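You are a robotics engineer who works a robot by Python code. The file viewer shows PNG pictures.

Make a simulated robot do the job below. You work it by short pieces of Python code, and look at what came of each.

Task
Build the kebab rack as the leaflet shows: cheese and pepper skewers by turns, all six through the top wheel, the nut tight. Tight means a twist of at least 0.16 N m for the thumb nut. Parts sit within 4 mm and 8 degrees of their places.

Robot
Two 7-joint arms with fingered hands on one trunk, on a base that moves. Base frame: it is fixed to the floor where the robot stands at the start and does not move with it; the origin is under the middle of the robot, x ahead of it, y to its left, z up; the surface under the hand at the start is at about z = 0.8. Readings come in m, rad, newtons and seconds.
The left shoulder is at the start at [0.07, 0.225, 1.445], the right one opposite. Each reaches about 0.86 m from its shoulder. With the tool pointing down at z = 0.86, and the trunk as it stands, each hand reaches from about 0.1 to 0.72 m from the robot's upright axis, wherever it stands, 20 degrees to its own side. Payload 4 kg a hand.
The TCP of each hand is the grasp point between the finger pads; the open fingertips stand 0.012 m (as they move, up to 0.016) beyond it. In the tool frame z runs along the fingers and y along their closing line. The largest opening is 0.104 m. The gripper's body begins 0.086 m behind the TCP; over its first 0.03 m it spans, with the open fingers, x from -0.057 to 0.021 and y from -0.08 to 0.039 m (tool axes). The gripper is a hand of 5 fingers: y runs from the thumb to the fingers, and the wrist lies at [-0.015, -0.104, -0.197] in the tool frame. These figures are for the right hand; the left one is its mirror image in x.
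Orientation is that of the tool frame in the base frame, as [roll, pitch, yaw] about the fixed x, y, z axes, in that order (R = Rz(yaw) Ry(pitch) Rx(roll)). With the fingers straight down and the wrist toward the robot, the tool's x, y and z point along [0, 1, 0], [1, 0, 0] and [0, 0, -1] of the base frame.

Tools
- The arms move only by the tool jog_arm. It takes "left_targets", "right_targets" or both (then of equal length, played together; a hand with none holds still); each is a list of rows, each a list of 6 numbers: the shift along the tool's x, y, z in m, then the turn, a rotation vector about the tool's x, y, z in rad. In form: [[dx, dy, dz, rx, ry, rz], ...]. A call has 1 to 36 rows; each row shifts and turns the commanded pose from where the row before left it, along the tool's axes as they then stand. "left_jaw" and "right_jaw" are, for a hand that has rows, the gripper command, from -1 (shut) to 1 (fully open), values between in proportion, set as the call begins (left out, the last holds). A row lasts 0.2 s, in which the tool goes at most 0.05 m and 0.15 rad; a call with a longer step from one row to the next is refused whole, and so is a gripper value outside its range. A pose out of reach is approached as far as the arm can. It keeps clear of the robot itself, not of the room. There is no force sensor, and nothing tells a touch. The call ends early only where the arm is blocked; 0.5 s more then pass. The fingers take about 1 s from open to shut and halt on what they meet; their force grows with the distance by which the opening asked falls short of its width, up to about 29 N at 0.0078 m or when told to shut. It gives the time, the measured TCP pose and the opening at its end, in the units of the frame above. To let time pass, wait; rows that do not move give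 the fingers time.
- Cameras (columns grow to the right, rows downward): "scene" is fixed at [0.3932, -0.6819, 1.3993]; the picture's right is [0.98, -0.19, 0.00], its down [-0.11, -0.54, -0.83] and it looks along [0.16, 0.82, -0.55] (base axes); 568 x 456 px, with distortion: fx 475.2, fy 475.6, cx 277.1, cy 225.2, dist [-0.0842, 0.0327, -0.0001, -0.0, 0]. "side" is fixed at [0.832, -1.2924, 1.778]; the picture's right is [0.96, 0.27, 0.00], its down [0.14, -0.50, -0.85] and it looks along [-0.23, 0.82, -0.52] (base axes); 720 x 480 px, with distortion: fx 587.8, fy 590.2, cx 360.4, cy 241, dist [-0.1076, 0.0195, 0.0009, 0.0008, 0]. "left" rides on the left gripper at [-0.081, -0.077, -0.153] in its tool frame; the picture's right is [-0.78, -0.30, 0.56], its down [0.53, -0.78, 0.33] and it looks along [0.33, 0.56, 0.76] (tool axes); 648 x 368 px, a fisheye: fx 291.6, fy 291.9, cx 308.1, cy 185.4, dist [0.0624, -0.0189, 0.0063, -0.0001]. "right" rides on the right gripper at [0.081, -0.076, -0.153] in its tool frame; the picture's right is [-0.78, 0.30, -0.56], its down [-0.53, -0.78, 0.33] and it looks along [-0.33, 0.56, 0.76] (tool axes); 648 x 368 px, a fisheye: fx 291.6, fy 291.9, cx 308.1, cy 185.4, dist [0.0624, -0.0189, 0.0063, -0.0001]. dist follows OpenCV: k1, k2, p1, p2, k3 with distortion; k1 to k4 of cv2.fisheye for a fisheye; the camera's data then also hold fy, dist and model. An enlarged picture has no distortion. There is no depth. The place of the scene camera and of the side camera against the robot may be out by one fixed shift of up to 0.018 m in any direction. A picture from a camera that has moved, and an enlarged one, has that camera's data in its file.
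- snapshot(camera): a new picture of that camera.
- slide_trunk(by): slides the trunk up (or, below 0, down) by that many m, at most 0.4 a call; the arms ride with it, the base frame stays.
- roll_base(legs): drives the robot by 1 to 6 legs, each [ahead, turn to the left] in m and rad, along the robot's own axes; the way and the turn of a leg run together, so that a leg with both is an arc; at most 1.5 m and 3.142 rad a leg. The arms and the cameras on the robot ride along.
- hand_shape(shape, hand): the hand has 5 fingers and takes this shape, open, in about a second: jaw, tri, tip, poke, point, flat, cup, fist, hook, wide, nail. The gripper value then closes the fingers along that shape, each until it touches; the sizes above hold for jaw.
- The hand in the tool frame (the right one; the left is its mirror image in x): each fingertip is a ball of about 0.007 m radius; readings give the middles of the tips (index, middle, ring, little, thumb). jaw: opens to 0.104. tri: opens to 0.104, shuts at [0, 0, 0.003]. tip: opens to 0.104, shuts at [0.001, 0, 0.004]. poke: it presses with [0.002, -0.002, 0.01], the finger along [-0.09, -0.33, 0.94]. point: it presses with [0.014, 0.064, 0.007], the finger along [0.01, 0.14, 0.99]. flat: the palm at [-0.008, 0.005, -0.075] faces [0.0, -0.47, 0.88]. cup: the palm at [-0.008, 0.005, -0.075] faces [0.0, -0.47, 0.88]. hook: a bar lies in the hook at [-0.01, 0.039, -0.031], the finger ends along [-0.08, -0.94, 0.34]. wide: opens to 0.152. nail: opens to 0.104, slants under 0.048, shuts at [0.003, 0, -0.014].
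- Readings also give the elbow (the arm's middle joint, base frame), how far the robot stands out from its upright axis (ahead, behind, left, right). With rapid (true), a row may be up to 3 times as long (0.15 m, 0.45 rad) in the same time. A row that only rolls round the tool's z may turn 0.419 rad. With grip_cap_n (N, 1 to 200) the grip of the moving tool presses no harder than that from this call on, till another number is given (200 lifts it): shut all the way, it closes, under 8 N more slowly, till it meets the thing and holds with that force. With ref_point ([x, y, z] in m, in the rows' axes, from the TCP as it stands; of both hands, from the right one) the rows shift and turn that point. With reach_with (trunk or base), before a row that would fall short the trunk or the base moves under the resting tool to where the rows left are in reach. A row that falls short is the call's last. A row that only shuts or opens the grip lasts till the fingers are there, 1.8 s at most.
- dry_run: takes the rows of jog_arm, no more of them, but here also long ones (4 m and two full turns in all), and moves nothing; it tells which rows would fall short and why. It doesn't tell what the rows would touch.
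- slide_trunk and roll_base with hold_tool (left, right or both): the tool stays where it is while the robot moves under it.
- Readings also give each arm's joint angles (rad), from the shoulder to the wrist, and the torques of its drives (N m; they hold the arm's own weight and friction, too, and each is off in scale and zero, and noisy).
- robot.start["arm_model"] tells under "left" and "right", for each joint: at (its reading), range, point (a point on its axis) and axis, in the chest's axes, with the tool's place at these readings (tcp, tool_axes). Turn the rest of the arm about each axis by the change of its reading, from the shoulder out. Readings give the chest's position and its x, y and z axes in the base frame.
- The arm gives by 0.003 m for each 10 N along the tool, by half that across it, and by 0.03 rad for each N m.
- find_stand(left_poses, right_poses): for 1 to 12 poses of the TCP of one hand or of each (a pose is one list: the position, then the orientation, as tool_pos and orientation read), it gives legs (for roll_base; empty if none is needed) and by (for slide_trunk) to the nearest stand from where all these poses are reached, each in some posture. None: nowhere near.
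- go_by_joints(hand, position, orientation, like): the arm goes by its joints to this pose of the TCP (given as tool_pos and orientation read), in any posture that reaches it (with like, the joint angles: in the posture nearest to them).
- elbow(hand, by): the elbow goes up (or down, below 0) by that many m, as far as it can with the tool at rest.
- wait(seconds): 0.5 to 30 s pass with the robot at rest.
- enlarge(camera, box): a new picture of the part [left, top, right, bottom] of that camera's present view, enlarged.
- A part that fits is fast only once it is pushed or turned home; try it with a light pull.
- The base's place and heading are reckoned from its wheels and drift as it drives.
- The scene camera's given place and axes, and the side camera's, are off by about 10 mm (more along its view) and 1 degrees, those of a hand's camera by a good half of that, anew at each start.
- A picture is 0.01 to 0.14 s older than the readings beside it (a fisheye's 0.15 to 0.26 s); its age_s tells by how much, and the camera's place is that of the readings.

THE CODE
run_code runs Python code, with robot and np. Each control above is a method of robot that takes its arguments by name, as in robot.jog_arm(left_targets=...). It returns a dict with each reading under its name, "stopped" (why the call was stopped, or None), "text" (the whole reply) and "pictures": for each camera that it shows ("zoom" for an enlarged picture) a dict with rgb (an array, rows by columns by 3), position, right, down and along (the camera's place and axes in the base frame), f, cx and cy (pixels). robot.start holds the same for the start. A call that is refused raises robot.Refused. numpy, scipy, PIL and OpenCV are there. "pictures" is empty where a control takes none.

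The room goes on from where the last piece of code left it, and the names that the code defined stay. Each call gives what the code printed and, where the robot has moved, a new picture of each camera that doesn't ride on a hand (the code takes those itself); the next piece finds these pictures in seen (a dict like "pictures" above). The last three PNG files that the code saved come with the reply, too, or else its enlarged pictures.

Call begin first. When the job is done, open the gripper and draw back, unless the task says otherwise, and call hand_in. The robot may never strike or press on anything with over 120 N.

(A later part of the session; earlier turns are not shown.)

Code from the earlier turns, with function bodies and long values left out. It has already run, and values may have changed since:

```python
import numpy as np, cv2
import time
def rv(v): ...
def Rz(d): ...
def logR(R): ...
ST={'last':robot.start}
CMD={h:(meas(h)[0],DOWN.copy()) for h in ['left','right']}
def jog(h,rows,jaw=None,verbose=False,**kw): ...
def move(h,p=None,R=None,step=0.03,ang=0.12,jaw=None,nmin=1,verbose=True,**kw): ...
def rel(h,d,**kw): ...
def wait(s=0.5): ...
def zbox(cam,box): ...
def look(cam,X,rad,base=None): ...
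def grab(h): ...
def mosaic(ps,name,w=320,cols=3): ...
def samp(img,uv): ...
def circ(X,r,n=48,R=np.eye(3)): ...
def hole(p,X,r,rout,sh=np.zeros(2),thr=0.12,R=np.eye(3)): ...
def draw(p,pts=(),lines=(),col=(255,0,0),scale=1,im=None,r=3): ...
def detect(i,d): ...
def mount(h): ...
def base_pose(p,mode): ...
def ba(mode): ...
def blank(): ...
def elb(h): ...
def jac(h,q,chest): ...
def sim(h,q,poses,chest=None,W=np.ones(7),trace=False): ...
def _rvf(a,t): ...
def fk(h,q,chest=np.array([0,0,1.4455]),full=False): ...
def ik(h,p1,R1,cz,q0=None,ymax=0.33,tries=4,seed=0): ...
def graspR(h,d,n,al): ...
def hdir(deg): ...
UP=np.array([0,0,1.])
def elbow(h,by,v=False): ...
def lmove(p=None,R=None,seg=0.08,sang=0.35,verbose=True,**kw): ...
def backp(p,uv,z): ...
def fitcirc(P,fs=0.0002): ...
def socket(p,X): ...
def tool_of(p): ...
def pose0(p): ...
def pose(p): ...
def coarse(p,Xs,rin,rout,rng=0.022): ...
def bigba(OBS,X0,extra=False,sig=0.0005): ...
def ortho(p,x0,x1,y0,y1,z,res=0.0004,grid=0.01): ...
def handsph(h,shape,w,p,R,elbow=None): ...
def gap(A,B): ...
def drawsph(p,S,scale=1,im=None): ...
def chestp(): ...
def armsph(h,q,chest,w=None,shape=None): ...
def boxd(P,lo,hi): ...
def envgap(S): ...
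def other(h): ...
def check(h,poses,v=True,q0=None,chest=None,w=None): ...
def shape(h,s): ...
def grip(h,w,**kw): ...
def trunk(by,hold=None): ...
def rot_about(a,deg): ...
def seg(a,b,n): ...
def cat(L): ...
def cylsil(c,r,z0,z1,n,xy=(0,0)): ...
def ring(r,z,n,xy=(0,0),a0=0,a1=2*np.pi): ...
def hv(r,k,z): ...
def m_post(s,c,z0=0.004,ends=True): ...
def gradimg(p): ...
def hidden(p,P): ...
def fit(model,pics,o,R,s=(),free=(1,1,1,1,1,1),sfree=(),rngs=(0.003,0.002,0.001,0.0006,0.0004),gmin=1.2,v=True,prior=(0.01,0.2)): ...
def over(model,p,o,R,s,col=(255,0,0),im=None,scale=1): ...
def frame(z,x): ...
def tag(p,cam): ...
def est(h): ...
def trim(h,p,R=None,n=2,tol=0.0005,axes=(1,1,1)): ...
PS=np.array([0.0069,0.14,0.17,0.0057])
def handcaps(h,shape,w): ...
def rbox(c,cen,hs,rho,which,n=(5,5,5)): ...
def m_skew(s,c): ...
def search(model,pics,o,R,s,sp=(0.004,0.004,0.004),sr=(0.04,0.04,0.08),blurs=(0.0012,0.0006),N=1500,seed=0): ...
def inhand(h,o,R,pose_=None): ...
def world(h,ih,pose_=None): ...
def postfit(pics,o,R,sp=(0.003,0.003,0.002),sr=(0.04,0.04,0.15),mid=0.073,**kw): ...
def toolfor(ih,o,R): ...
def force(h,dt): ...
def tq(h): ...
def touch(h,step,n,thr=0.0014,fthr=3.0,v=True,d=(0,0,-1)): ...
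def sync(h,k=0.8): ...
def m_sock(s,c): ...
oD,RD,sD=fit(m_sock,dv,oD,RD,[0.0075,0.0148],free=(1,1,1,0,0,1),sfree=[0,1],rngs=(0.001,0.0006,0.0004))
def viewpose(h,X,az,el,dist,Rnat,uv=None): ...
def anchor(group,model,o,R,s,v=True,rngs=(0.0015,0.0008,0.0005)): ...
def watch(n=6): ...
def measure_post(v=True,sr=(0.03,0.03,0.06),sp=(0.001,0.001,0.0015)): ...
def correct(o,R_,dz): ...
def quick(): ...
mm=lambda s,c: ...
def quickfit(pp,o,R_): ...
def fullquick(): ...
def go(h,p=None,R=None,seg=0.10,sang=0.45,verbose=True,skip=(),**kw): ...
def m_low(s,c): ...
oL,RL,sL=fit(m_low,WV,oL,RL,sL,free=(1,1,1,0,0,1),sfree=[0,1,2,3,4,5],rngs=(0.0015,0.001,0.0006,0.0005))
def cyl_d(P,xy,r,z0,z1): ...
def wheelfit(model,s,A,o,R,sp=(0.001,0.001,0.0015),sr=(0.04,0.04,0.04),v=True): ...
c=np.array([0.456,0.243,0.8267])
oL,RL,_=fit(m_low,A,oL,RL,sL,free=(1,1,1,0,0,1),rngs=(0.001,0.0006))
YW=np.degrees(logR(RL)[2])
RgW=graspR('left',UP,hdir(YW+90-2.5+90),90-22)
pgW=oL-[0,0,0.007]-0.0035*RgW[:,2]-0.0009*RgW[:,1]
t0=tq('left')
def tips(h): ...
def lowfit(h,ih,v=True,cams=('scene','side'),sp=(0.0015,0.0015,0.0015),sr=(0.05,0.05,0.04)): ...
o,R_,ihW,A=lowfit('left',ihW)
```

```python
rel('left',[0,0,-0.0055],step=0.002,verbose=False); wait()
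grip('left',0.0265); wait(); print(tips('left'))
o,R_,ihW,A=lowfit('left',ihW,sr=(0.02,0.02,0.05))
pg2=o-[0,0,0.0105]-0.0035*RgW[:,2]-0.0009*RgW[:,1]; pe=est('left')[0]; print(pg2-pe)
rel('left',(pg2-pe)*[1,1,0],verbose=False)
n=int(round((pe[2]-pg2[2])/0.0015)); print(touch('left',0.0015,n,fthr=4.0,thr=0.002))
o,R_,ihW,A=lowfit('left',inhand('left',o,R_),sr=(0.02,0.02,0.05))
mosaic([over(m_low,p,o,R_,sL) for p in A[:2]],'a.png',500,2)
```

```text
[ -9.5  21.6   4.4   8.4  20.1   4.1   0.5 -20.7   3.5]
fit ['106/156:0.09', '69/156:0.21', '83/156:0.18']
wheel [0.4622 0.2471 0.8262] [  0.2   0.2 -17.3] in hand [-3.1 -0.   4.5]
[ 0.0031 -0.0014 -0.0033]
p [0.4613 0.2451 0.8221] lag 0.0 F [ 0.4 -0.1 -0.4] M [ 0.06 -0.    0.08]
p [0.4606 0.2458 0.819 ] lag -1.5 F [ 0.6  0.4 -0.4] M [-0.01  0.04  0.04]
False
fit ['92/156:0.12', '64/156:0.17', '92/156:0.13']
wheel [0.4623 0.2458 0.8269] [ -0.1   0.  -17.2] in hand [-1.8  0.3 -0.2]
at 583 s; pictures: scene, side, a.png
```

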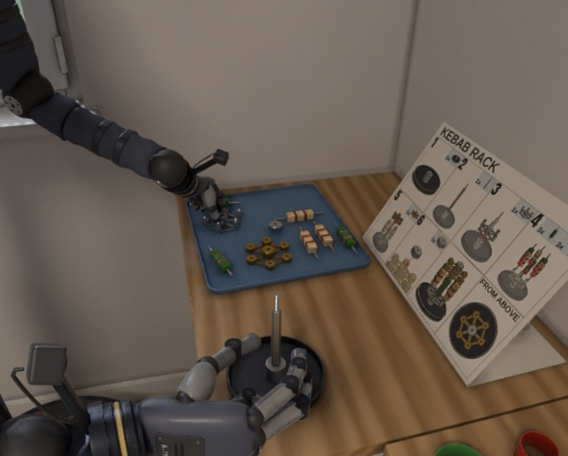

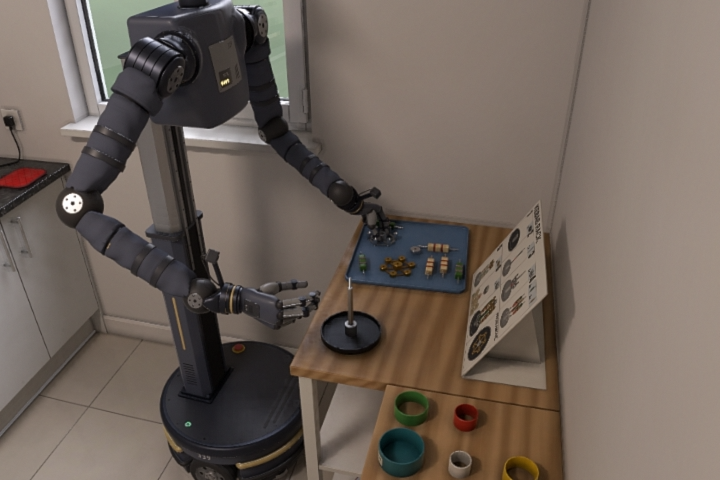

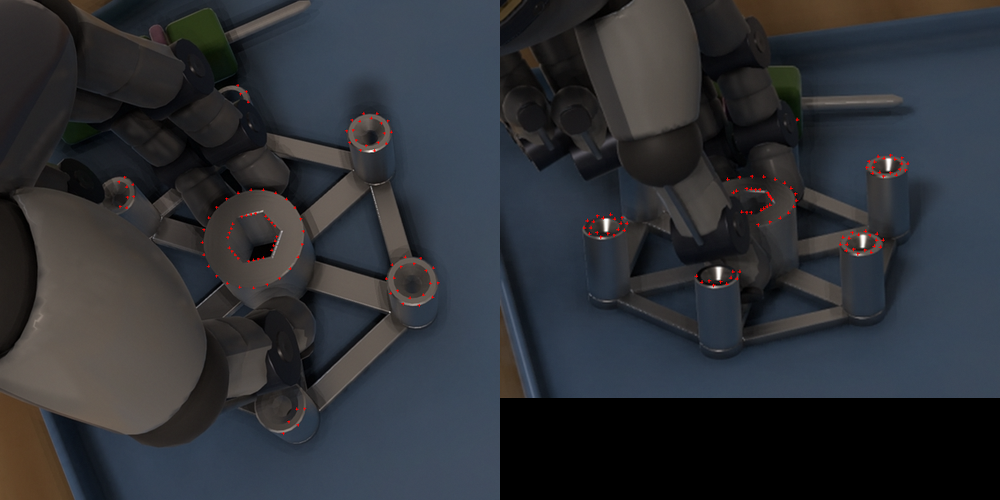

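```python
t0=tq('left'); grip('left',0,grip_cap_n=7); jog('left',[[0]*6]*3,jaw=-1,grip_cap_n=14); wait(); print(tips('left'))
o,R_,ihW,A=lowfit('left',ihW)
rel('left',[0,0,0.008],step=0.003,verbose=False); wait(1); print(force('left',tq('left')-t0).round(1),tips('left'))
o,R_,ihW,A=lowfit('left',ihW)
for i in range(3):
    wait(3); print(tips('left')); o,R_,ihW,A=lowfit('left',ihW,v=False)
mosaic([over(m_low,p,o,R_,sL) for p in A[:2]],'a.png',450,2)
```

```text
[ -8.3  17.3   3.9   9.   16.9   2.9   0.9 -17.5   2.2]
fit ['103/156:0.08', '72/156:0.18', '91/156:0.15']
wheel [0.4629 0.2477 0.8259] [  0.2   0.  -18.9] in hand [-2.   0.2  1.4]
[-0.7 -0.6 -1.7 -0.  -0.1 -0.1] [ -8.8  16.5   3.7   9.7  17.2   3.7   0.8 -16.9   1.6]
fit ['95/156:0.11', '85/156:0.15', '90/156:0.15']
wheel [0.4633 0.246  0.8335] [ -0.6  -0.8 -20.3] in hand [-1.7  0.7  2.3]
[ -8.8  16.5   3.7   9.7  17.2   3.7  -1.  -16.8   2.3]
wheel [0.4639 0.2461 0.8335] [ -1.1  -0.5 -18.3] in hand [-2.3  0.9  2.5]
[ -8.8  16.5   3.7   9.7  17.2   3.7   1.2 -17.    2.2]
wheel [0.4638 0.2461 0.8335] [ -1.1  -0.4 -18.6] in hand [-2.2  0.8  2.4]
[ -8.8  16.5   3.7   9.7  17.2   3.7   0.3 -17.5   1.8]
wheel [0.4635 0.246  0.8335] [ -1.   -0.5 -19.8] in hand [-1.9  0.7  2.3]
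at 597 s; pictures: scene, side, a.png
```

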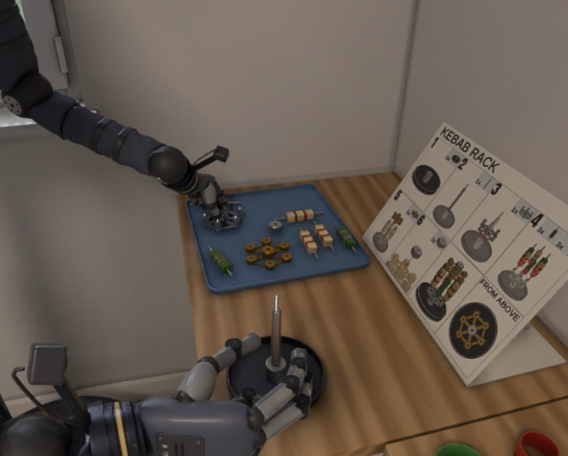

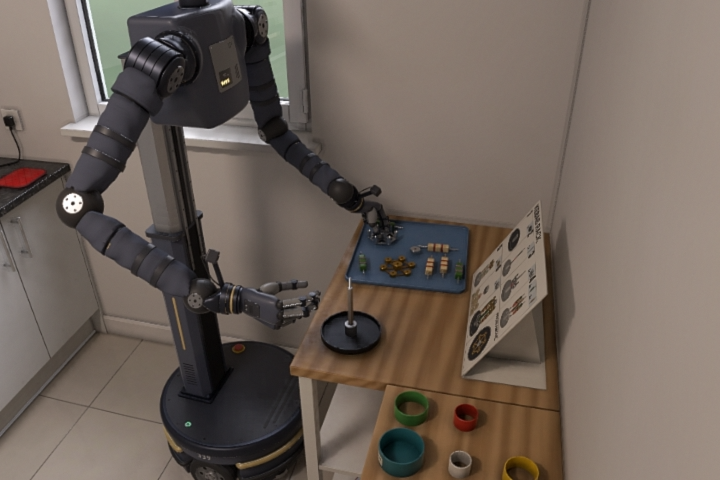

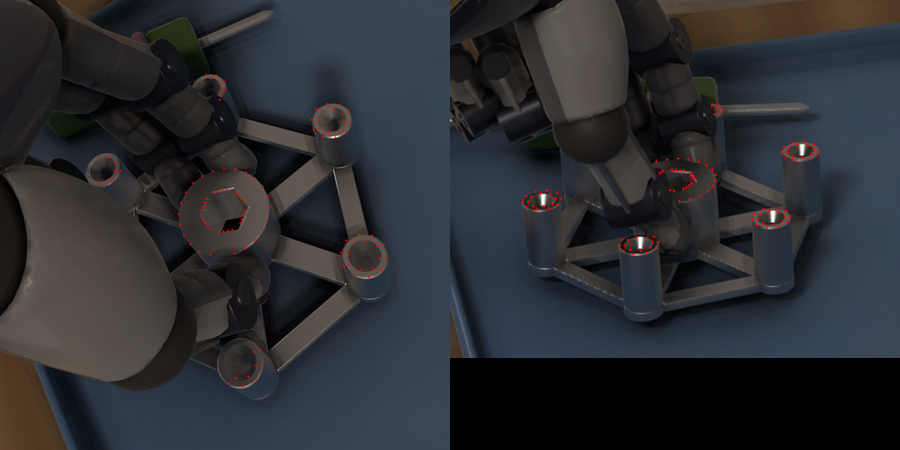

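```python
KW=4; RWt=Rz(-8.3+60*KW)
pT,RT=toolfor(ihW,oD+[0,0,0.14+0.022+0.008],RWt); print(pT,np.degrees(np.arctan2(-RT[1,2],-RT[0,2])))
Rm_=CMD['left'][1]@rv(0.5*logR(CMD['left'][1].T@RT))
go('left',CMD['left'][0]+[0,0,0.035],step=0.008)
go('left',[0.51,0.08,0.87],Rm_,step=0.012,ang=0.07); print(tips('left'))
go('left',[0.53,-0.03,0.88],Rm_@rv(0.5*logR(Rm_.T@RT)),step=0.012,ang=0.07)
trunk(-0.08,'left'); wait(); print(tips('left')); sync('left')
o,R_,ihW,A=lowfit('left',ihW)
pT,RT=toolfor(ihW,oD+[0,0,0.14+0.022+0.008],RWt)
_=check('left',[([0.53,-0.08,pT[2]],RT),(pT,RT),(pT-[0,0,0.148],RT)]); blank()
```

```text
[ 0.4976 -0.2128  1.0022] 64.94280070841978
left t=598.4 p=[0.4583 0.2463 0.8634] err_mm=[-1.3 -0.1 -0.2] rot_deg=[-0.21 -0.02  0.01] w=0.0185 q=[ 0.01  0.25 -0.53  1.48 -0.53 -1.34  2.22] elbow [0.0915, 0.2977, 1.1201] out [0.493, 0.27, 0.37, 0.522]
left t=602.7 p=[0.5105 0.0803 0.8703] err_mm=[0.5 0.3 0.3] rot_deg=[ 0.13  0.06 -0.18] w=0.0182 q=[ 0.23  0.3  -0.87  1.4  -0.29 -0.87  1.67] elbow [0.1557, 0.3074, 1.1366] out [0.555, 0.27, 0.388, 0.522]
[ -8.8  16.5   3.7   9.7  17.2   3.7  -0.1 -17.    3.6]
left t=605.6 p=[ 0.5295 -0.0298  0.8784] err_mm=[-0.5  0.2 -1.6] rot_deg=[0.14 0.23 0.04] w=0.0182 q=[ 0.48  0.21 -1.11  1.19  0.06 -0.64  1.3 ] elbow [0.2296, 0.2774, 1.1603] out [0.585, 0.27, 0.356, 0.522]
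chest [0.0004, -0.0002, 1.3665] None
left t=607.4 p=[ 0.5297 -0.0299  0.8786] err_mm=[-0.3  0.1 -1.4] rot_deg=[-0.03  0.23  0.16] w=0.0182 q=[ 0.53  0.3  -1.1   1.48  0.15 -0.87  1.27] elbow [0.2382, 0.3069, 1.0929] out [0.586, 0.27, 0.382, 0.522]
right t=607.4 p=[ 0.4592 -0.3815  0.9696] err_mm=[0.  0.3 0.5] rot_deg=[-0.24  0.03  0.1 ] w=0.0340 q=[-0.43  0.75 -0.07  1.51  0.36  0.49  1.88] elbow [-0.0151, -0.4464, 1.1395] out [0.586, 0.27, 0.382, 0.522]
[ -8.8  16.5   3.7   9.7  17.2   3.7   0.4 -16.4   3.3]
fit ['92/156:0.11', '106/156:0.14', '77/156:0.20']
wheel [ 0.5313 -0.0329  0.8835] [  0.8   1.6 -99.3] in hand [-1.9  0.9  2.5]
sim left: short 0.0 margin [1.7  0.29 1.21 0.87 2.02 1.08 1.77] q [ 0.73 -0.11 -1.35  0.91  0.63 -0.53  0.74] elbow [0.291 0.168 1.128] {'wall': 32, 'sill': 29, 'table': 39, 'leaf': 212, 'obst': 1, 'arm': 134}
at 608 s; pictures: scene, side, a.png
```

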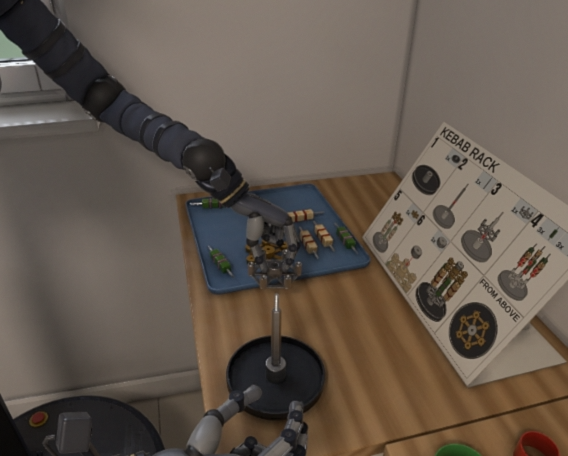

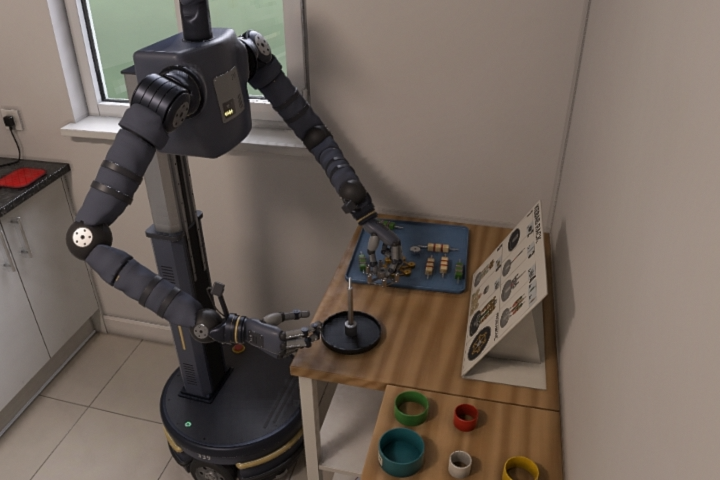

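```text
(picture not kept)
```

```python
go('left',[0.53,-0.08,pT[2]],RT,step=0.012,ang=0.07); go('left',pT,RT,step=0.012); wait(1)
def postnow(v=True,zmax=2,extra=()):
    c=oD+[0,0,0.08]; A=[look('side',c,0.13),look('scene',c,0.11),look('right',c,0.09)]+list(extra); A=[a for a in A if a is not None]
    for p in A: p['mask']=lambda P:(P[:,2]>oD[2]+0.001)&(P[:,2]<zmax)
    o,R_,_=fit(m_post,A,oD-[0,0,0.0295],Rz(-8.3),PS,free=(0,0,0,1,1,1),rngs=(0.002,0.001,0.0006),v=v); return o,R_,A
oPo,RPo,AP=postnow(); top=oPo+RPo[:,2]*0.14; print('hex top',top,top-oD,np.degrees(logR(RPo)))
o,R_,ihW,A=lowfit('left',ihW,cams=('scene','side','right'))
print('hole foot - post axis',(o-R_[:,2]*0.022-(oPo+RPo[:,2]*0.17))*1000)
mosaic([over(m_post,p,oPo,RPo,PS,col=(0,255,0),im=over(m_low,p,o,R_,sL)) if p is not None else None for p in A],'a.png',500,2)
```

```text
left t=611.7 p=[ 0.5288 -0.0789  1.0009] err_mm=[-1.2  1.1 -1.4] rot_deg=[0.06 0.29 0.11] w=0.0190 q=[ 0.87  0.34 -1.2   1.56  0.84 -0.89  0.73] elbow [0.3163, 0.3165, 1.1642] out [0.595, 0.27, 0.391, 0.523]
left t=615.6 p=[ 0.4985 -0.2102  1.003 ] err_mm=[0.9 2.4 0.7] rot_deg=[0.21 0.32 0.18] w=0.0194 q=[ 0.87  0.   -1.25  1.37  0.62 -0.94  0.9 ] elbow [0.3258, 0.2074, 1.1604] out [0.564, 0.27, 0.308, 0.523]
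fit ['70/129:0.14', '58/117:0.23', '50/98:0.15']
hex top [ 0.4972 -0.2155  0.9483] [0.0002 0.     0.1105] [-0.01    0.0766 -7.6075]
fit ['86/156:0.15', '90/156:0.15', '65/156:0.21', '79/156:0.18']
wheel [ 0.4978 -0.2148  1.0086] [  -1.6    0.8 -127.9] in hand [-2.2  1.   2.2]
hole foot - post axis [-0.0796  0.7169  8.3008]
at 617 s; pictures: scene, side, a.png
```

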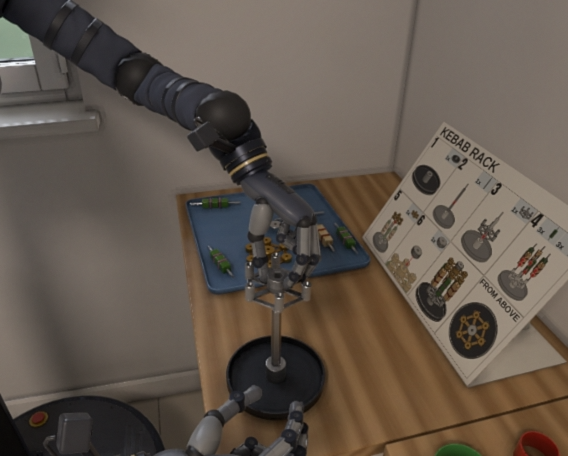

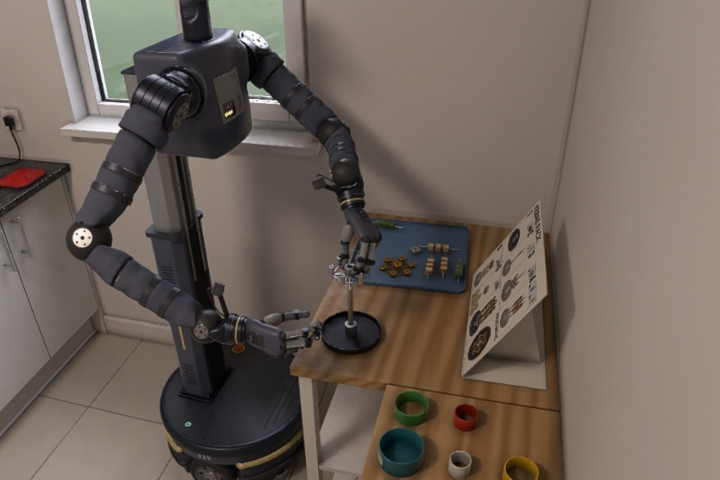

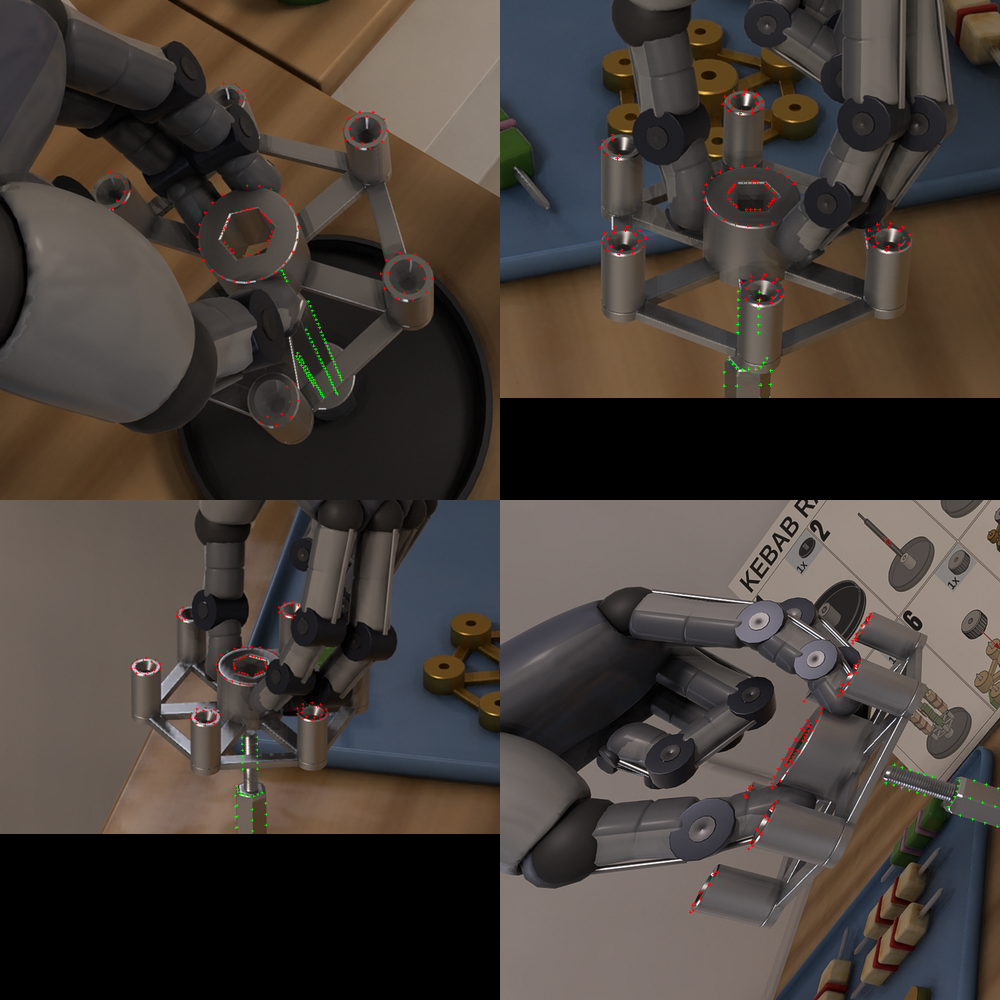

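```python
RWt=Rz(-8.0+60*KW)
def servo(h,o,R_,ot,Rt,gain=1.0,**kw):
    "move the hand so that the held thing goes from (o,R_) to (ot,Rt)"
    dR=rv(gain*logR(Rt@R_.T)); pc,Rc=CMD[h]; pe=est(h)[0]; pn=np.array(ot)+dR@(pe-o)
    a=dict(step=0.004,ang=0.03,verbose=False); a.update(kw); move(h,pc+(pn-pe),dR@Rc,**a)
axis=lambda z: oPo+RPo[:,2]*(z-oPo[2])/RPo[2,2]
servo('left',o,R_,axis(o[2]-0.003),RWt); wait()
print(touch('left',0.008,4,fthr=1.5))
for it in range(3):
    o,R_,ihW,A=lowfit('left',ihW,cams=('scene','side','right'),sr=(0.02,0.02,0.03)); e=o-R_[:,2]*0.022-top; dw=np.degrees(logR(R_@RWt.T)); print('off',(e*1000).round(2),dw.round(2))
    if np.hypot(*e[:2])<0.0006 and np.abs(dw).max()<1.5: break
    servo('left',o,R_,axis(top[2]+0.022+0.002),RWt); wait()
mosaic([over(m_post,p,oPo,RPo,PS,col=(0,255,0),im=over(m_low,p,o,R_,sL)) for p in [A[0],A[3]]],'a.png',500,2)
```

```text
p [ 0.4974 -0.2128  0.992 ] lag 0.5 F [ 0.8 -1.2 -0.5] M [ 0.12  0.1  -0.01]
p [ 0.4978 -0.2116  0.9847] lag 1.2 F [ 0.1 -0.1  0.6] M [0.11 0.03 0.03]
p [ 0.499  -0.2126  0.976 ] lag 0.4 F [ 0.6 -0.8  0.6] M [0.23 0.12 0.04]
p [ 0.4979 -0.212   0.9691] lag 1.5 F [ 1.6 -0.3  0.2] M [ 0.08  0.24 -0.14]
False
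fit ['62/156:0.22', '85/156:0.19', '64/156:0.24', '104/156:0.12']
wheel [ 0.4965 -0.2155  0.9737] [   0.8    0.4 -129.3] in hand [-2.3  0.4  3.6]
off [-0.54  0.24  3.42] [ 0.55 -0.48 -1.29]
at 623 s; pictures: scene, side, a.png
```

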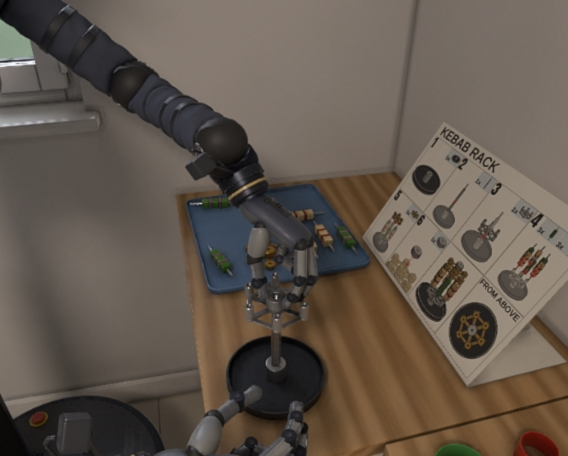

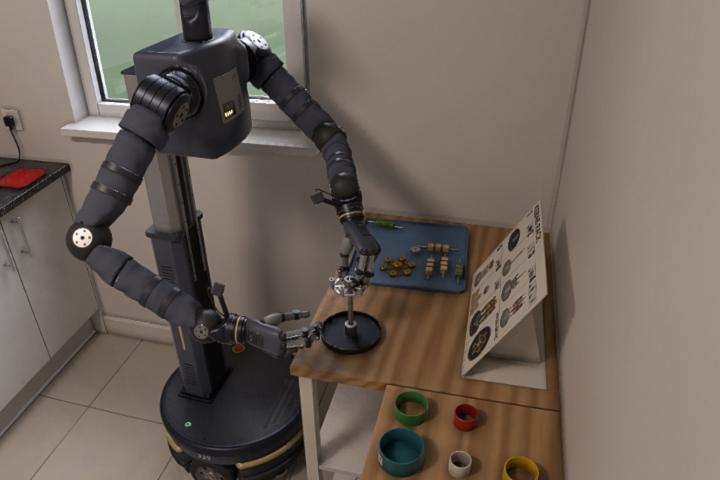

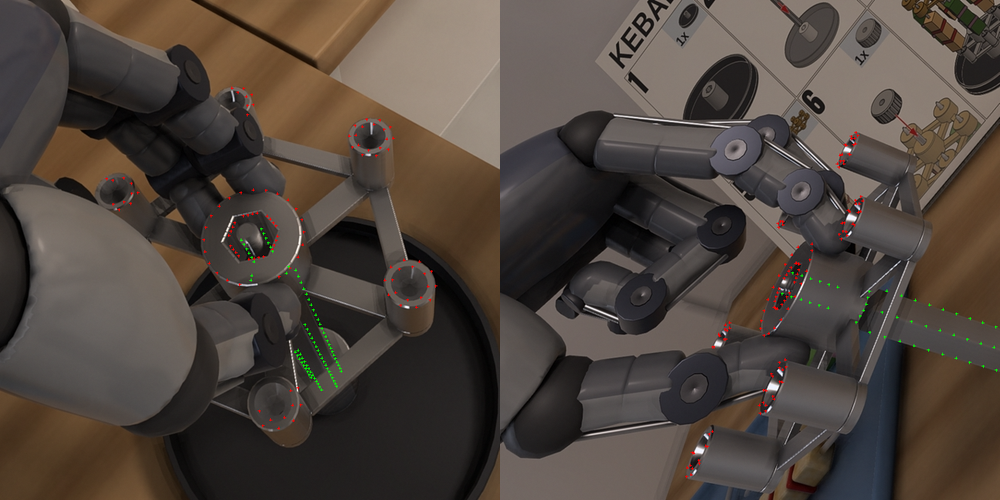

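```python
move('left',CMD['left'][0]+[0.0004,-0.0001,-0.001],Rz(1.0)@CMD['left'][1],verbose=False)
hit=touch('left',0.0015,7,fthr=2.5); print(hit)
o,R_,ihW,A=lowfit('left',ihW,cams=('scene','side','right'),sr=(0.02,0.02,0.03)); e=o-R_[:,2]*0.022-top; print('off',(e*1000).round(2),np.degrees(logR(R_@RWt.T)).round(2))
mosaic([over(m_post,p,oPo,RPo,PS,col=(0,255,0),im=over(m_low,p,o,R_,sL)) for p in [A[0],A[3]]],'a.png',450,2)
```

```text
p [ 0.4966 -0.2132  0.9657] lag 0.2 F [ 0.7 -1.3 -0.6] M [ 0.14  0.11 -0.07]
p [ 0.4978 -0.2128  0.9641] lag 0.1 F [ 0.9 -0.8 -0.5] M [ 0.07  0.15 -0.16]
p [ 0.4972 -0.213   0.9619] lag -0.6 F [ 0.8 -1.  -0.7] M [ 0.06  0.05 -0.08]
p [ 0.4986 -0.2132  0.9602] lag -0.8 F [-0.1 -0.   0.4] M [ 0.04  0.03 -0.13]
p [ 0.4968 -0.2136  0.9583] lag -1.2 F [ 0.6 -0.6 -0.6] M [ 0.02  0.09 -0.14]
p [ 0.4974 -0.2134  0.9578] lag -0.2 F [-0.   0.6  0.2] M [-0.08 -0.01 -0.11]
p [ 0.4978 -0.2127  0.9566] lag 0.1 F [ 0.1 -0.2 -0.2] M [-0.   -0.01 -0.03]
False
fit ['72/156:0.20', '85/156:0.19', '69/156:0.22', '104/156:0.13']
wheel [ 0.4967 -0.2158  0.9615] [   0.9    0.1 -128.7] in hand [-2.   0.5  3.2]
off [-0.29 -0.18 -8.8 ] [ 0.42 -0.63 -0.69]
at 632 s; pictures: scene, side, a.png
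```

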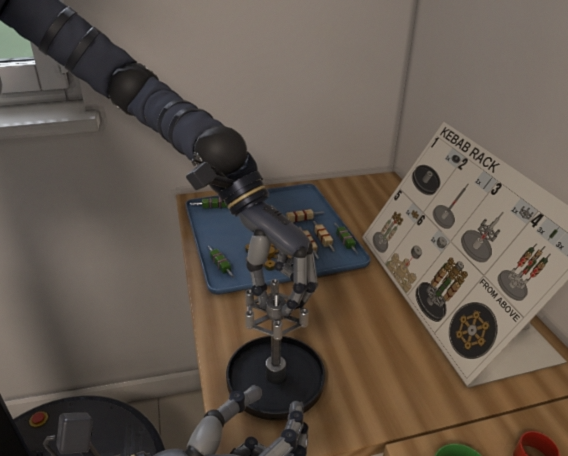

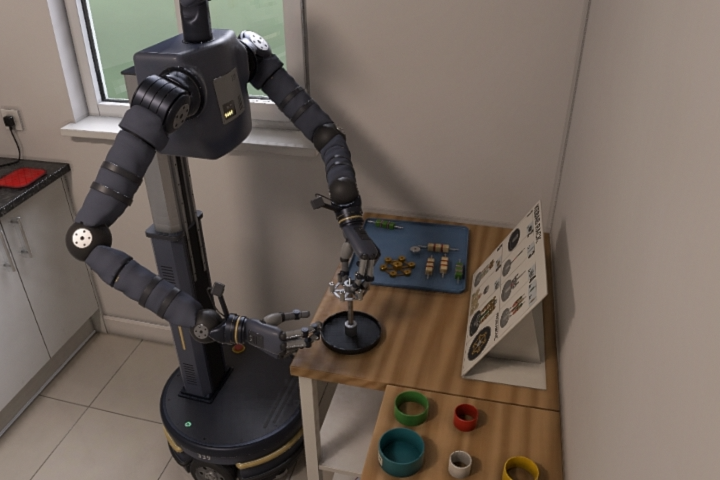

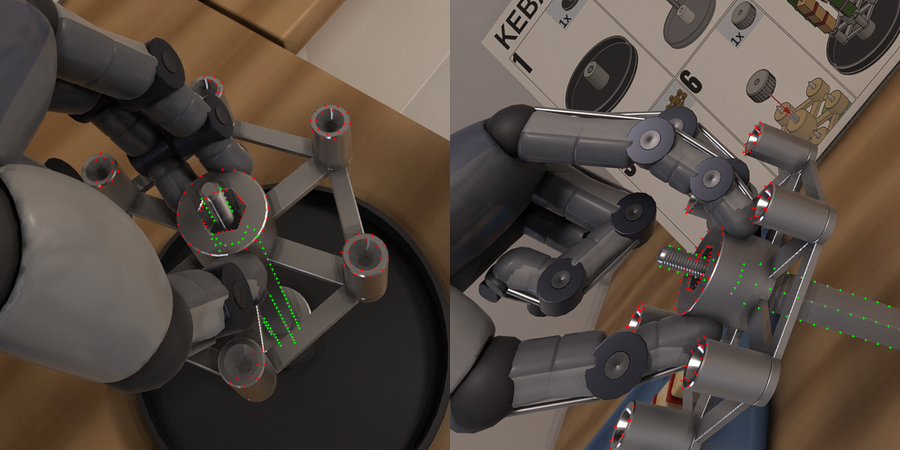

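```python
hit=touch('left',0.009,5,fthr=2.5); print(hit)
P1=look('right',oD+[0,0,0.13],0.06)
if not hit: hit=touch('left',0.005,4,fthr=2.0); print(hit)
P2=look('right',oD+[0,0,0.12],0.06); P3=look('left',oD+[0,0,0.11],0.05)
mosaic([P1,P2,P3],'a.png',450,3)
```

```text
p [ 0.4965 -0.2125  0.9466] lag -1.0 F [ 1.9 -1.  -0.5] M [ 0.01  0.28 -0.24]
p [ 0.4979 -0.2134  0.9382] lag -0.4 F [ 2.  -0.3 -0.6] M [-0.05  0.29 -0.27]
p [ 0.496  -0.2131  0.929 ] lag -0.6 F [ 1.4 -0.4 -0.6] M [-0.05  0.17 -0.18]
p [ 0.4968 -0.2137  0.9196] lag -1.0 F [ 1.6 -0.8  0. ] M [ 0.09  0.22 -0.15]
p [ 0.4968 -0.2126  0.9107] lag -1.0 F [0.8 0.  0.1] M [-0.04  0.14 -0.12]
False
p [ 0.4969 -0.2126  0.9058] lag 0.2 F [ 0.1 -0.1  0.2] M [ 0.05  0.09 -0.09]
p [ 0.4971 -0.2133  0.9019] lag 1.3 F [-0.6 -0.1  0.7] M [ 0.12 -0.06  0.03]
p [ 0.4977 -0.2151  0.8964] lag 0.8 F [-0.2 -1.  -0.8] M [ 0.06 -0.01 -0.02]
p [ 0.4969 -0.2142  0.8911] lag 0.5 F [-1.1  0.3  1.1] M [ 0.1  -0.11  0.06]
False
at 643 s; pictures: scene, side, a.png
```

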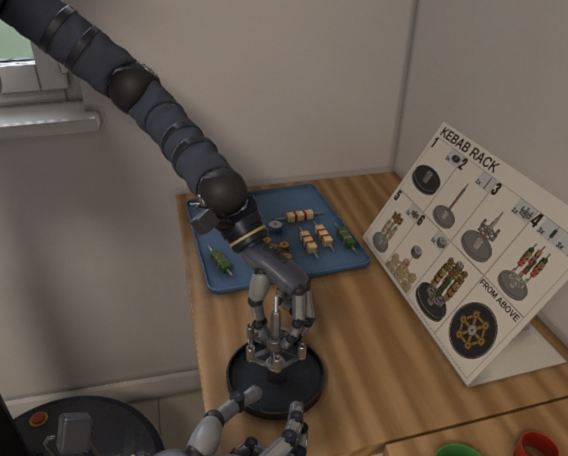

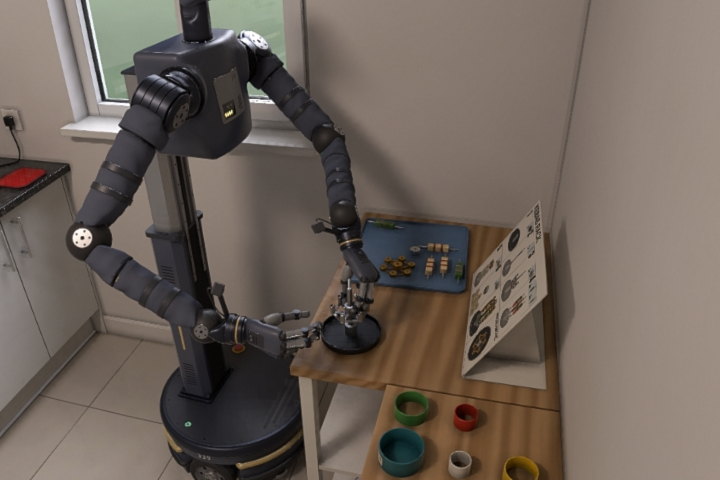

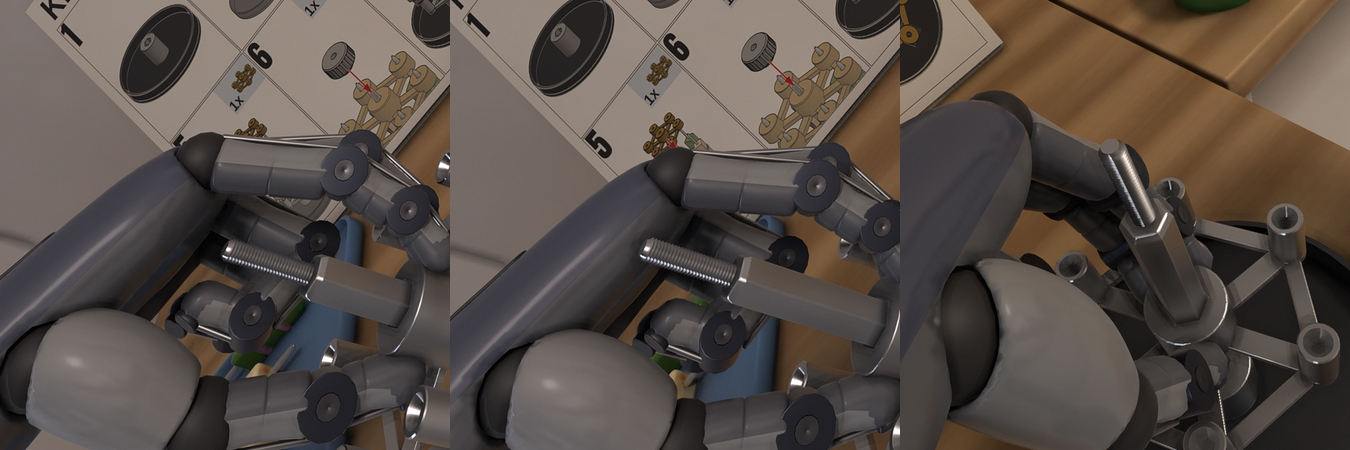

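```python
hit=touch('left',0.006,5,fthr=2.5); print(hit)
if not hit: hit=touch('left',0.0015,8,fthr=3.0); print(hit)
o,R_,ihW,A=lowfit('left',ihW,cams=('scene','side','right'),sr=(0.02,0.02,0.03)); print(o-oD)
mosaic([over(m_low,p,o,R_,sL) for p in [A[1],A[3]] if p is not None],'a.png',500,2)
```

```text
p [ 0.4975 -0.2136  0.8854] lag 0.2 F [-0.7  1.6  1.2] M [-0.05 -0.05  0.05]
p [ 0.4967 -0.2125  0.8781] lag -1.1 F [-1.6  2.5  1.7] M [-0.23 -0.17  0.07]
p [ 0.4977 -0.2139  0.8745] lag 1.4 F [ 0.6 -0.   0.4] M [ 0.02  0.08 -0.03]
p [ 0.4976 -0.2135  0.867 ] lag -0.2 F [-0.1  0.7  1.2] M [0.04 0.02 0.04]
p [ 0.498  -0.2128  0.8616] lag 0.4 F [-0.8  2.4  2.7] M [-0.07 -0.01  0.01]
True
fit ['91/156:0.13', '81/156:0.17', '70/156:0.21']
wheel [ 0.4968 -0.2155  0.8666] [   1.1   -0.7 -128.6] in hand [-2.   0.3  3. ]
[-0.0003 -0.      0.0288]
at 649 s; pictures: scene, side, a.png
```

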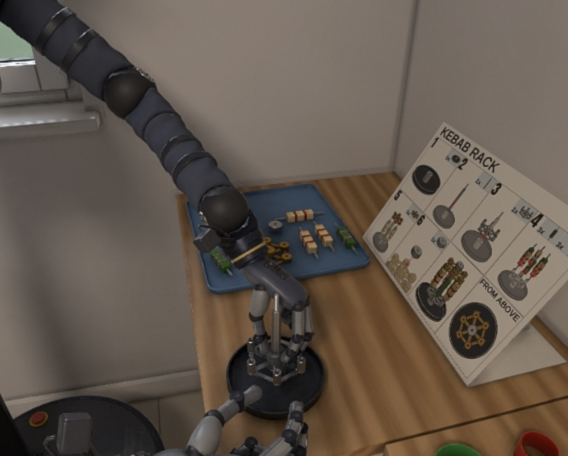

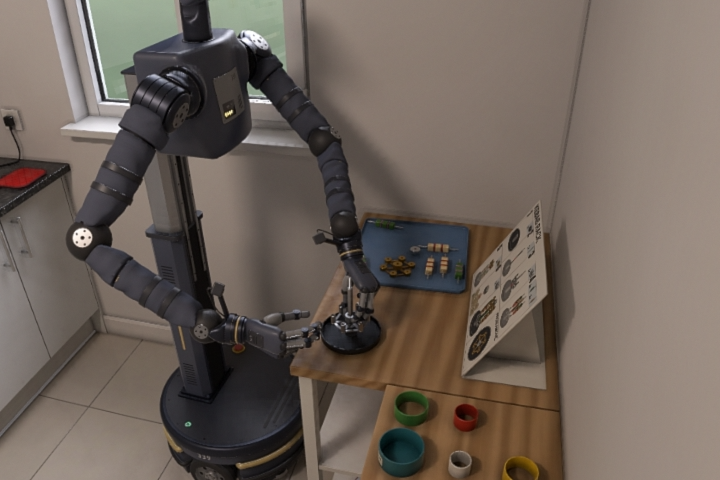

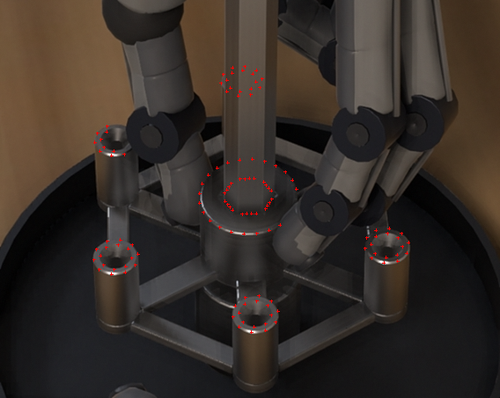

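```python
hit=touch('left',0.0015,8,fthr=4.0); print(hit)
o,R_,ihW,A=lowfit('left',ihW,cams=('scene','side'),sr=(0.02,0.02,0.03)); print(o-oD)
mosaic([over(m_low,p,o,R_,sL) for p in [A[1]] if p is not None],'a.png',400,2)
```

```text
p [ 0.4971 -0.2125  0.8595] lag -0.6 F [-0.8  1.7  0.8] M [-0.16 -0.14  0.11]
p [ 0.4981 -0.2124  0.8578] lag -0.7 F [0.2 1.2 0.5] M [-0.08  0.09 -0.13]
p [ 0.4963 -0.2118  0.8565] lag -0.6 F [-0.   1.1 -0.2] M [-0.21 -0.03 -0.04]
p [ 0.4964 -0.2129  0.8553] lag -0.3 F [-0.3  1.3  1.1] M [-0.04  0.02 -0.  ]
p [ 0.4979 -0.2137  0.8545] lag 0.5 F [-0.4 -0.3  5. ] M [ 0.06 -0.02  0.07]
True
fit ['91/156:0.10', '81/156:0.16', '64/156:0.20']
wheel [ 0.4969 -0.2166  0.8605] [   0.1   -0.  -128.1] in hand [-2.3  0.5  2.1]
[-0.0002 -0.001   0.0227]
at 655 s; pictures: scene, side, a.png
```

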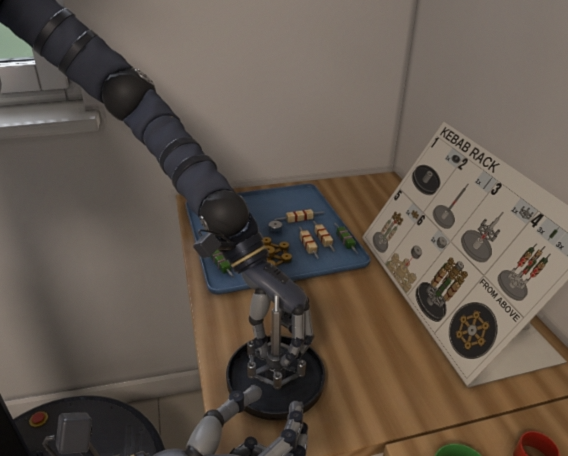

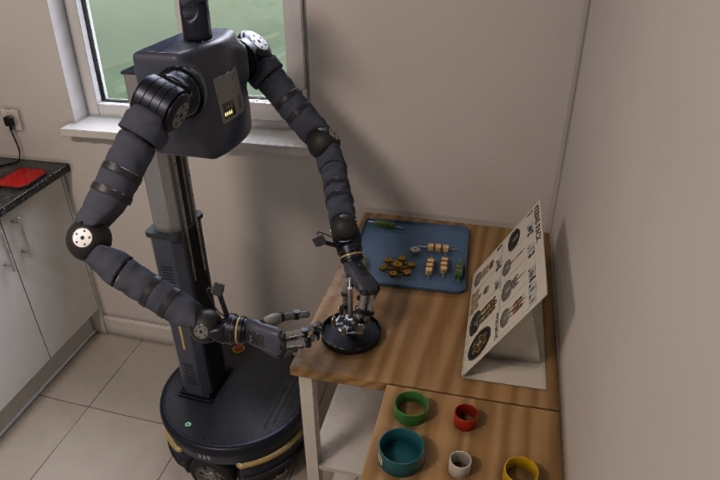

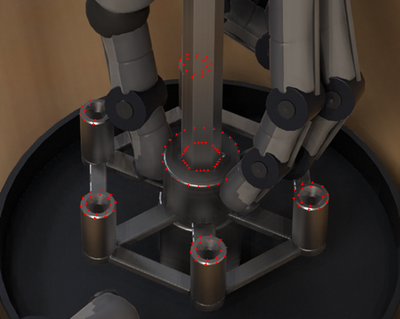

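```python
rel('left',[0,0,0.001],verbose=False); grip('left',0.028); wait()
Rc=CMD['left'][1]; back=-Rc[:,2]*[1,1,0]; back/=np.linalg.norm(back)
move('left',CMD['left'][0]+[0,0,0.022]+0.002*back,step=0.004); grip('left',0.036)
move('left',CMD['left'][0]+[0,0,0.03]+0.05*back,step=0.01); 
go('left',CMD['left'][0]+[0,0,0.02]+0.05*back); wait()
c=oD+[0,0,0.024]; A=[look('left',c,0.065),look('scene',c,0.07),look('side',c,0.1),look('right',c,0.065)]
oW,RW=wheelfit(m_low,sL,A,c,Rz(-8),sr=(0.01,0.01,0.02)); print(oW,np.degrees(logR(RW)))
CUPS=np.array([oW+RW@hv(0.042,k+.5,0.002) for k in range(6)]); print(CUPS,np.degrees(np.arctan2(*(CUPS-oW)[:,[1,0]].T))%360)
mosaic([over(m_low,p,oW,RW,sL) for p in A[:2]],'a.png',500,2)
```

```text
left t=658.4 p=[ 0.4981 -0.2106  0.8764] err_mm=[-0.4  1.   0.1] rot_deg=[ 0.03  0.31 -0.15] w=0.0289 q=[ 0.83 -0.06 -1.5   1.03  0.58 -0.56  0.98]
left t=660.6 p=[ 0.5167 -0.1651  0.9057] err_mm=[-1.2  0.4 -0.6] rot_deg=[ 0.03  0.31 -0.15] w=0.0362 q=[ 0.88  0.09 -1.48  1.21  0.66 -0.61  0.93]
left t=661.4 p=[ 0.5366 -0.1192  0.9257] err_mm=[-0.7  0.3 -0.6] rot_deg=[ 0.03  0.31 -0.15] w=0.0362 q=[ 0.94  0.22 -1.48  1.3   0.79 -0.6   0.87] elbow [0.3353, 0.2757, 1.1738] out [0.604, 0.27, 0.345, 0.522]
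fit ['113/156:0.15', '80/156:0.22', '87/156:0.21']
[ 0.4967 -0.2152  0.8598] [-0.1639  0.1644 -5.5126]
[[ 0.5349 -0.1978  0.8616]
 [ 0.5007 -0.1734  0.8617]
 [ 0.4625 -0.1908  0.8618]
 [ 0.4584 -0.2326  0.862 ]
 [ 0.4926 -0.257   0.8619]
 [ 0.5309 -0.2396  0.8618]] [ 24.4906  84.4802 144.4765 204.4839 264.495  324.4981]
at 662 s; pictures: scene, side, a.png
```

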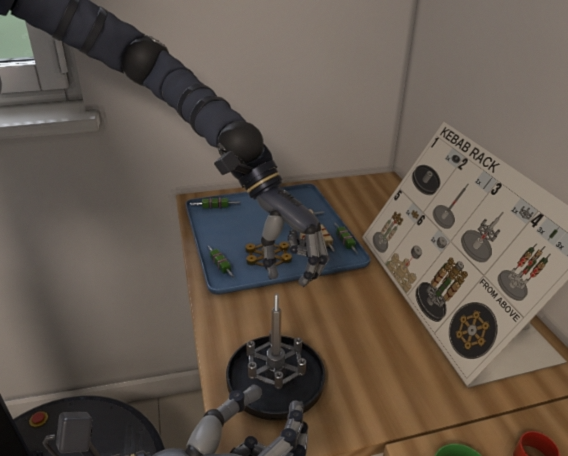

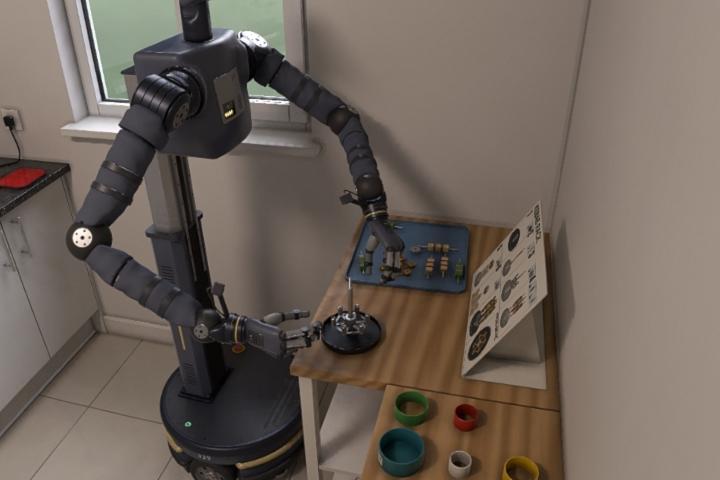

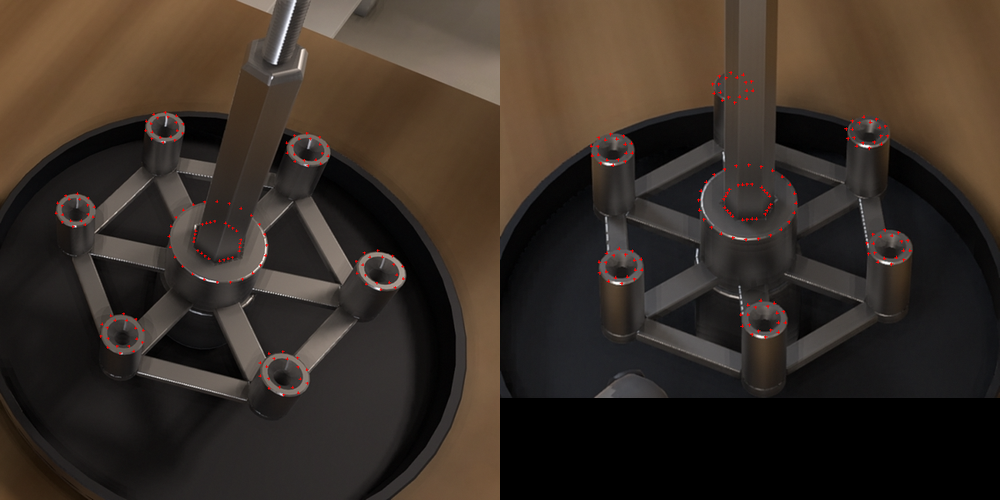

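```python
AZ=np.degrees(np.arctan2(*(CUPS-oW)[:,[1,0]].T))%360
t0=time.time()
Q0={('left',0):[0.9,-0.1,-1.2,0.7,1.5,-0.8,-0.4],('left',1):[0.6,0,-1.2,1.2,0.3,-0.3,1.5],('left',2):[0.4,-0.2,-1.2,1.3,-0.8,-0.9,2.5],
    ('right',3):[-0.4,0.3,0,1.9,0,-0.4,2.0],('right',4):[0,0.6,-0.4,1.4,0.5,0.5,1.2],('right',5):[0.6,0.7,-0.7,0.8,1.8,-0.8,-0.4],('right',2):[-0.3,0.2,-0.3,2.1,-0.5,-1.4,2.5]}
for (h,k),q0 in Q0.items():
    for al in [0,30,45]:
        s=''
        for cz in [1.38,1.28,1.18]:
            ok,q,e,m=ik(h,CUPS[k]+[0,0,0.06],graspR(h,UP,hdir(AZ[k]),al),cz,q0=q0,tries=2)
            s+=f" | {cz}: "+(f"m{m:.2f} {q.round(1)}" if ok else '--')
        print(h,round(AZ[k]),al,s)
print(time.time()-t0); blank()
```

```text
left 24 0  | 1.38: -- | 1.28: -- | 1.18: --
left 24 30  | 1.38: -- | 1.28: -- | 1.18: --
left 24 45  | 1.38: -- | 1.28: -- | 1.18: m0.17 [ 1.2 -0.2 -1.1  0.5  1.9 -1.3 -0.4]
left 84 0  | 1.38: m0.41 [ 0.6  0.  -1.4  0.7  0.5  0.7  1.8] | 1.28: m0.63 [ 0.6  0.2 -1.4  1.2  0.8  0.3  1.5] | 1.18: m0.64 [ 0.5  0.2 -1.   1.6  1.  -0.1  1.2]
left 84 30  | 1.38: m0.54 [ 0.5  0.1 -1.1  1.2  0.5 -0.2  1.2] | 1.28: m0.61 [ 0.5  0.2 -1.1  1.5  0.4 -0.5  1.4] | 1.18: m0.63 [ 0.7  0.2 -1.1  1.8  0.4 -0.7  1.5]
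left 84 45  | 1.38: m0.52 [ 0.6  0.1 -1.2  1.3  0.2 -0.5  1.4] | 1.28: m0.58 [ 0.7  0.2 -1.2  1.6  0.3 -0.8  1.5] | 1.18: m0.61 [ 0.9  0.2 -1.2  1.8  0.4 -1.   1.6]
left 144 0  | 1.38: -- | 1.28: -- | 1.18: --
left 144 30  | 1.38: -- | 1.28: m0.17 [ 0.6 -0.2 -1.6  1.4 -0.6 -1.7  2.8] | 1.18: m0.16 [ 0.6 -0.2 -1.4  1.6 -0.6 -1.8  2.5]
left 144 45  | 1.38: -- | 1.28: m0.14 [ 0.6 -0.3 -1.4  1.4 -0.4 -1.8  2.6] | 1.18: m0.06 [ 0.6 -0.3 -1.3  1.6 -0.5 -1.9  2.3]
right 204 0  | 1.38: m0.70 [-0.3  0.3 -0.4  1.5  1.1  0.8  0.8] | 1.28: m0.63 [-0.4  0.4 -0.4  1.9  1.5  0.8  0.3] | 1.18: m0.29 [-0.5  0.  -0.   2.2 -1.1 -0.3  2.7]
right 204 30  | 1.38: m0.45 [-0.4  0.1 -0.1  1.9 -0.9 -0.5  2.2] | 1.28: m0.32 [-0.4  0.2 -0.2  2.2 -0.6 -0.8  2. ] | 1.18: m0.05 [-0.3  0.2 -0.2  2.5 -0.4 -1.1  1.8]
right 204 45  | 1.38: m0.56 [-0.3  0.2 -0.2  2.  -0.6 -0.9  2. ] | 1.28: m0.26 [-0.3  0.3 -0.2  2.3 -0.5 -1.2  1.8] | 1.18: --
right 264 0  | 1.38: m0.80 [ 0.5  0.8 -1.3  0.8  0.4  1.1  2.1] | 1.28: m1.01 [ 0.5  1.1 -1.3  1.3  0.6  0.9  2. ] | 1.18: m0.85 [ 0.6  1.3 -1.3  1.7  0.6  0.7  2. ]
right 264 30  | 1.38: m1.13 [ 0.6  1.1 -1.4  1.4  0.4  0.4  1.8] | 1.28: m0.81 [ 0.8  1.3 -1.5  1.7  0.4  0.3  1.9] | 1.18: m0.60 [ 1.3  1.4 -1.8  1.9  0.1  0.2  2.4]
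right 264 45  | 1.38: m0.94 [ 0.7  1.1 -1.5  1.6  0.6  0.1  1.5] | 1.28: m0.67 [ 0.3  1.2 -0.9  1.8  1.4 -0.3  0.6] | 1.18: m0.49 [ 0.3  1.4 -0.6  2.   1.4 -0.4  0.8]
right 324 0  | 1.38: -- | 1.28: -- | 1.18: --
right 324 30  | 1.38: -- | 1.28: m0.15 [ 1.   0.4 -0.6  0.2  1.8 -1.8 -0.9] | 1.18: m0.26 [ 1.   0.6 -0.9  0.8  2.2 -1.7 -0.5]
right 324 45  | 1.38: -- | 1.28: m0.47 [ 0.9  0.6 -0.9  0.8  2.  -1.5 -0.7] | 1.18: m0.46 [ 1.   0.8 -0.9  1.1  2.1 -1.6 -0.5]
right 144 0  | 1.38: -- | 1.28: -- | 1.18: m0.05 [ 0.1 -0.1 -0.7  1.7 -1.6 -2.   2.9]
right 144 30  | 1.38: -- | 1.28: -- | 1.18: --
right 144 45  | 1.38: -- | 1.28: -- | 1.18: --
25.10185170173645
at 662 s; pictures: a.png
```

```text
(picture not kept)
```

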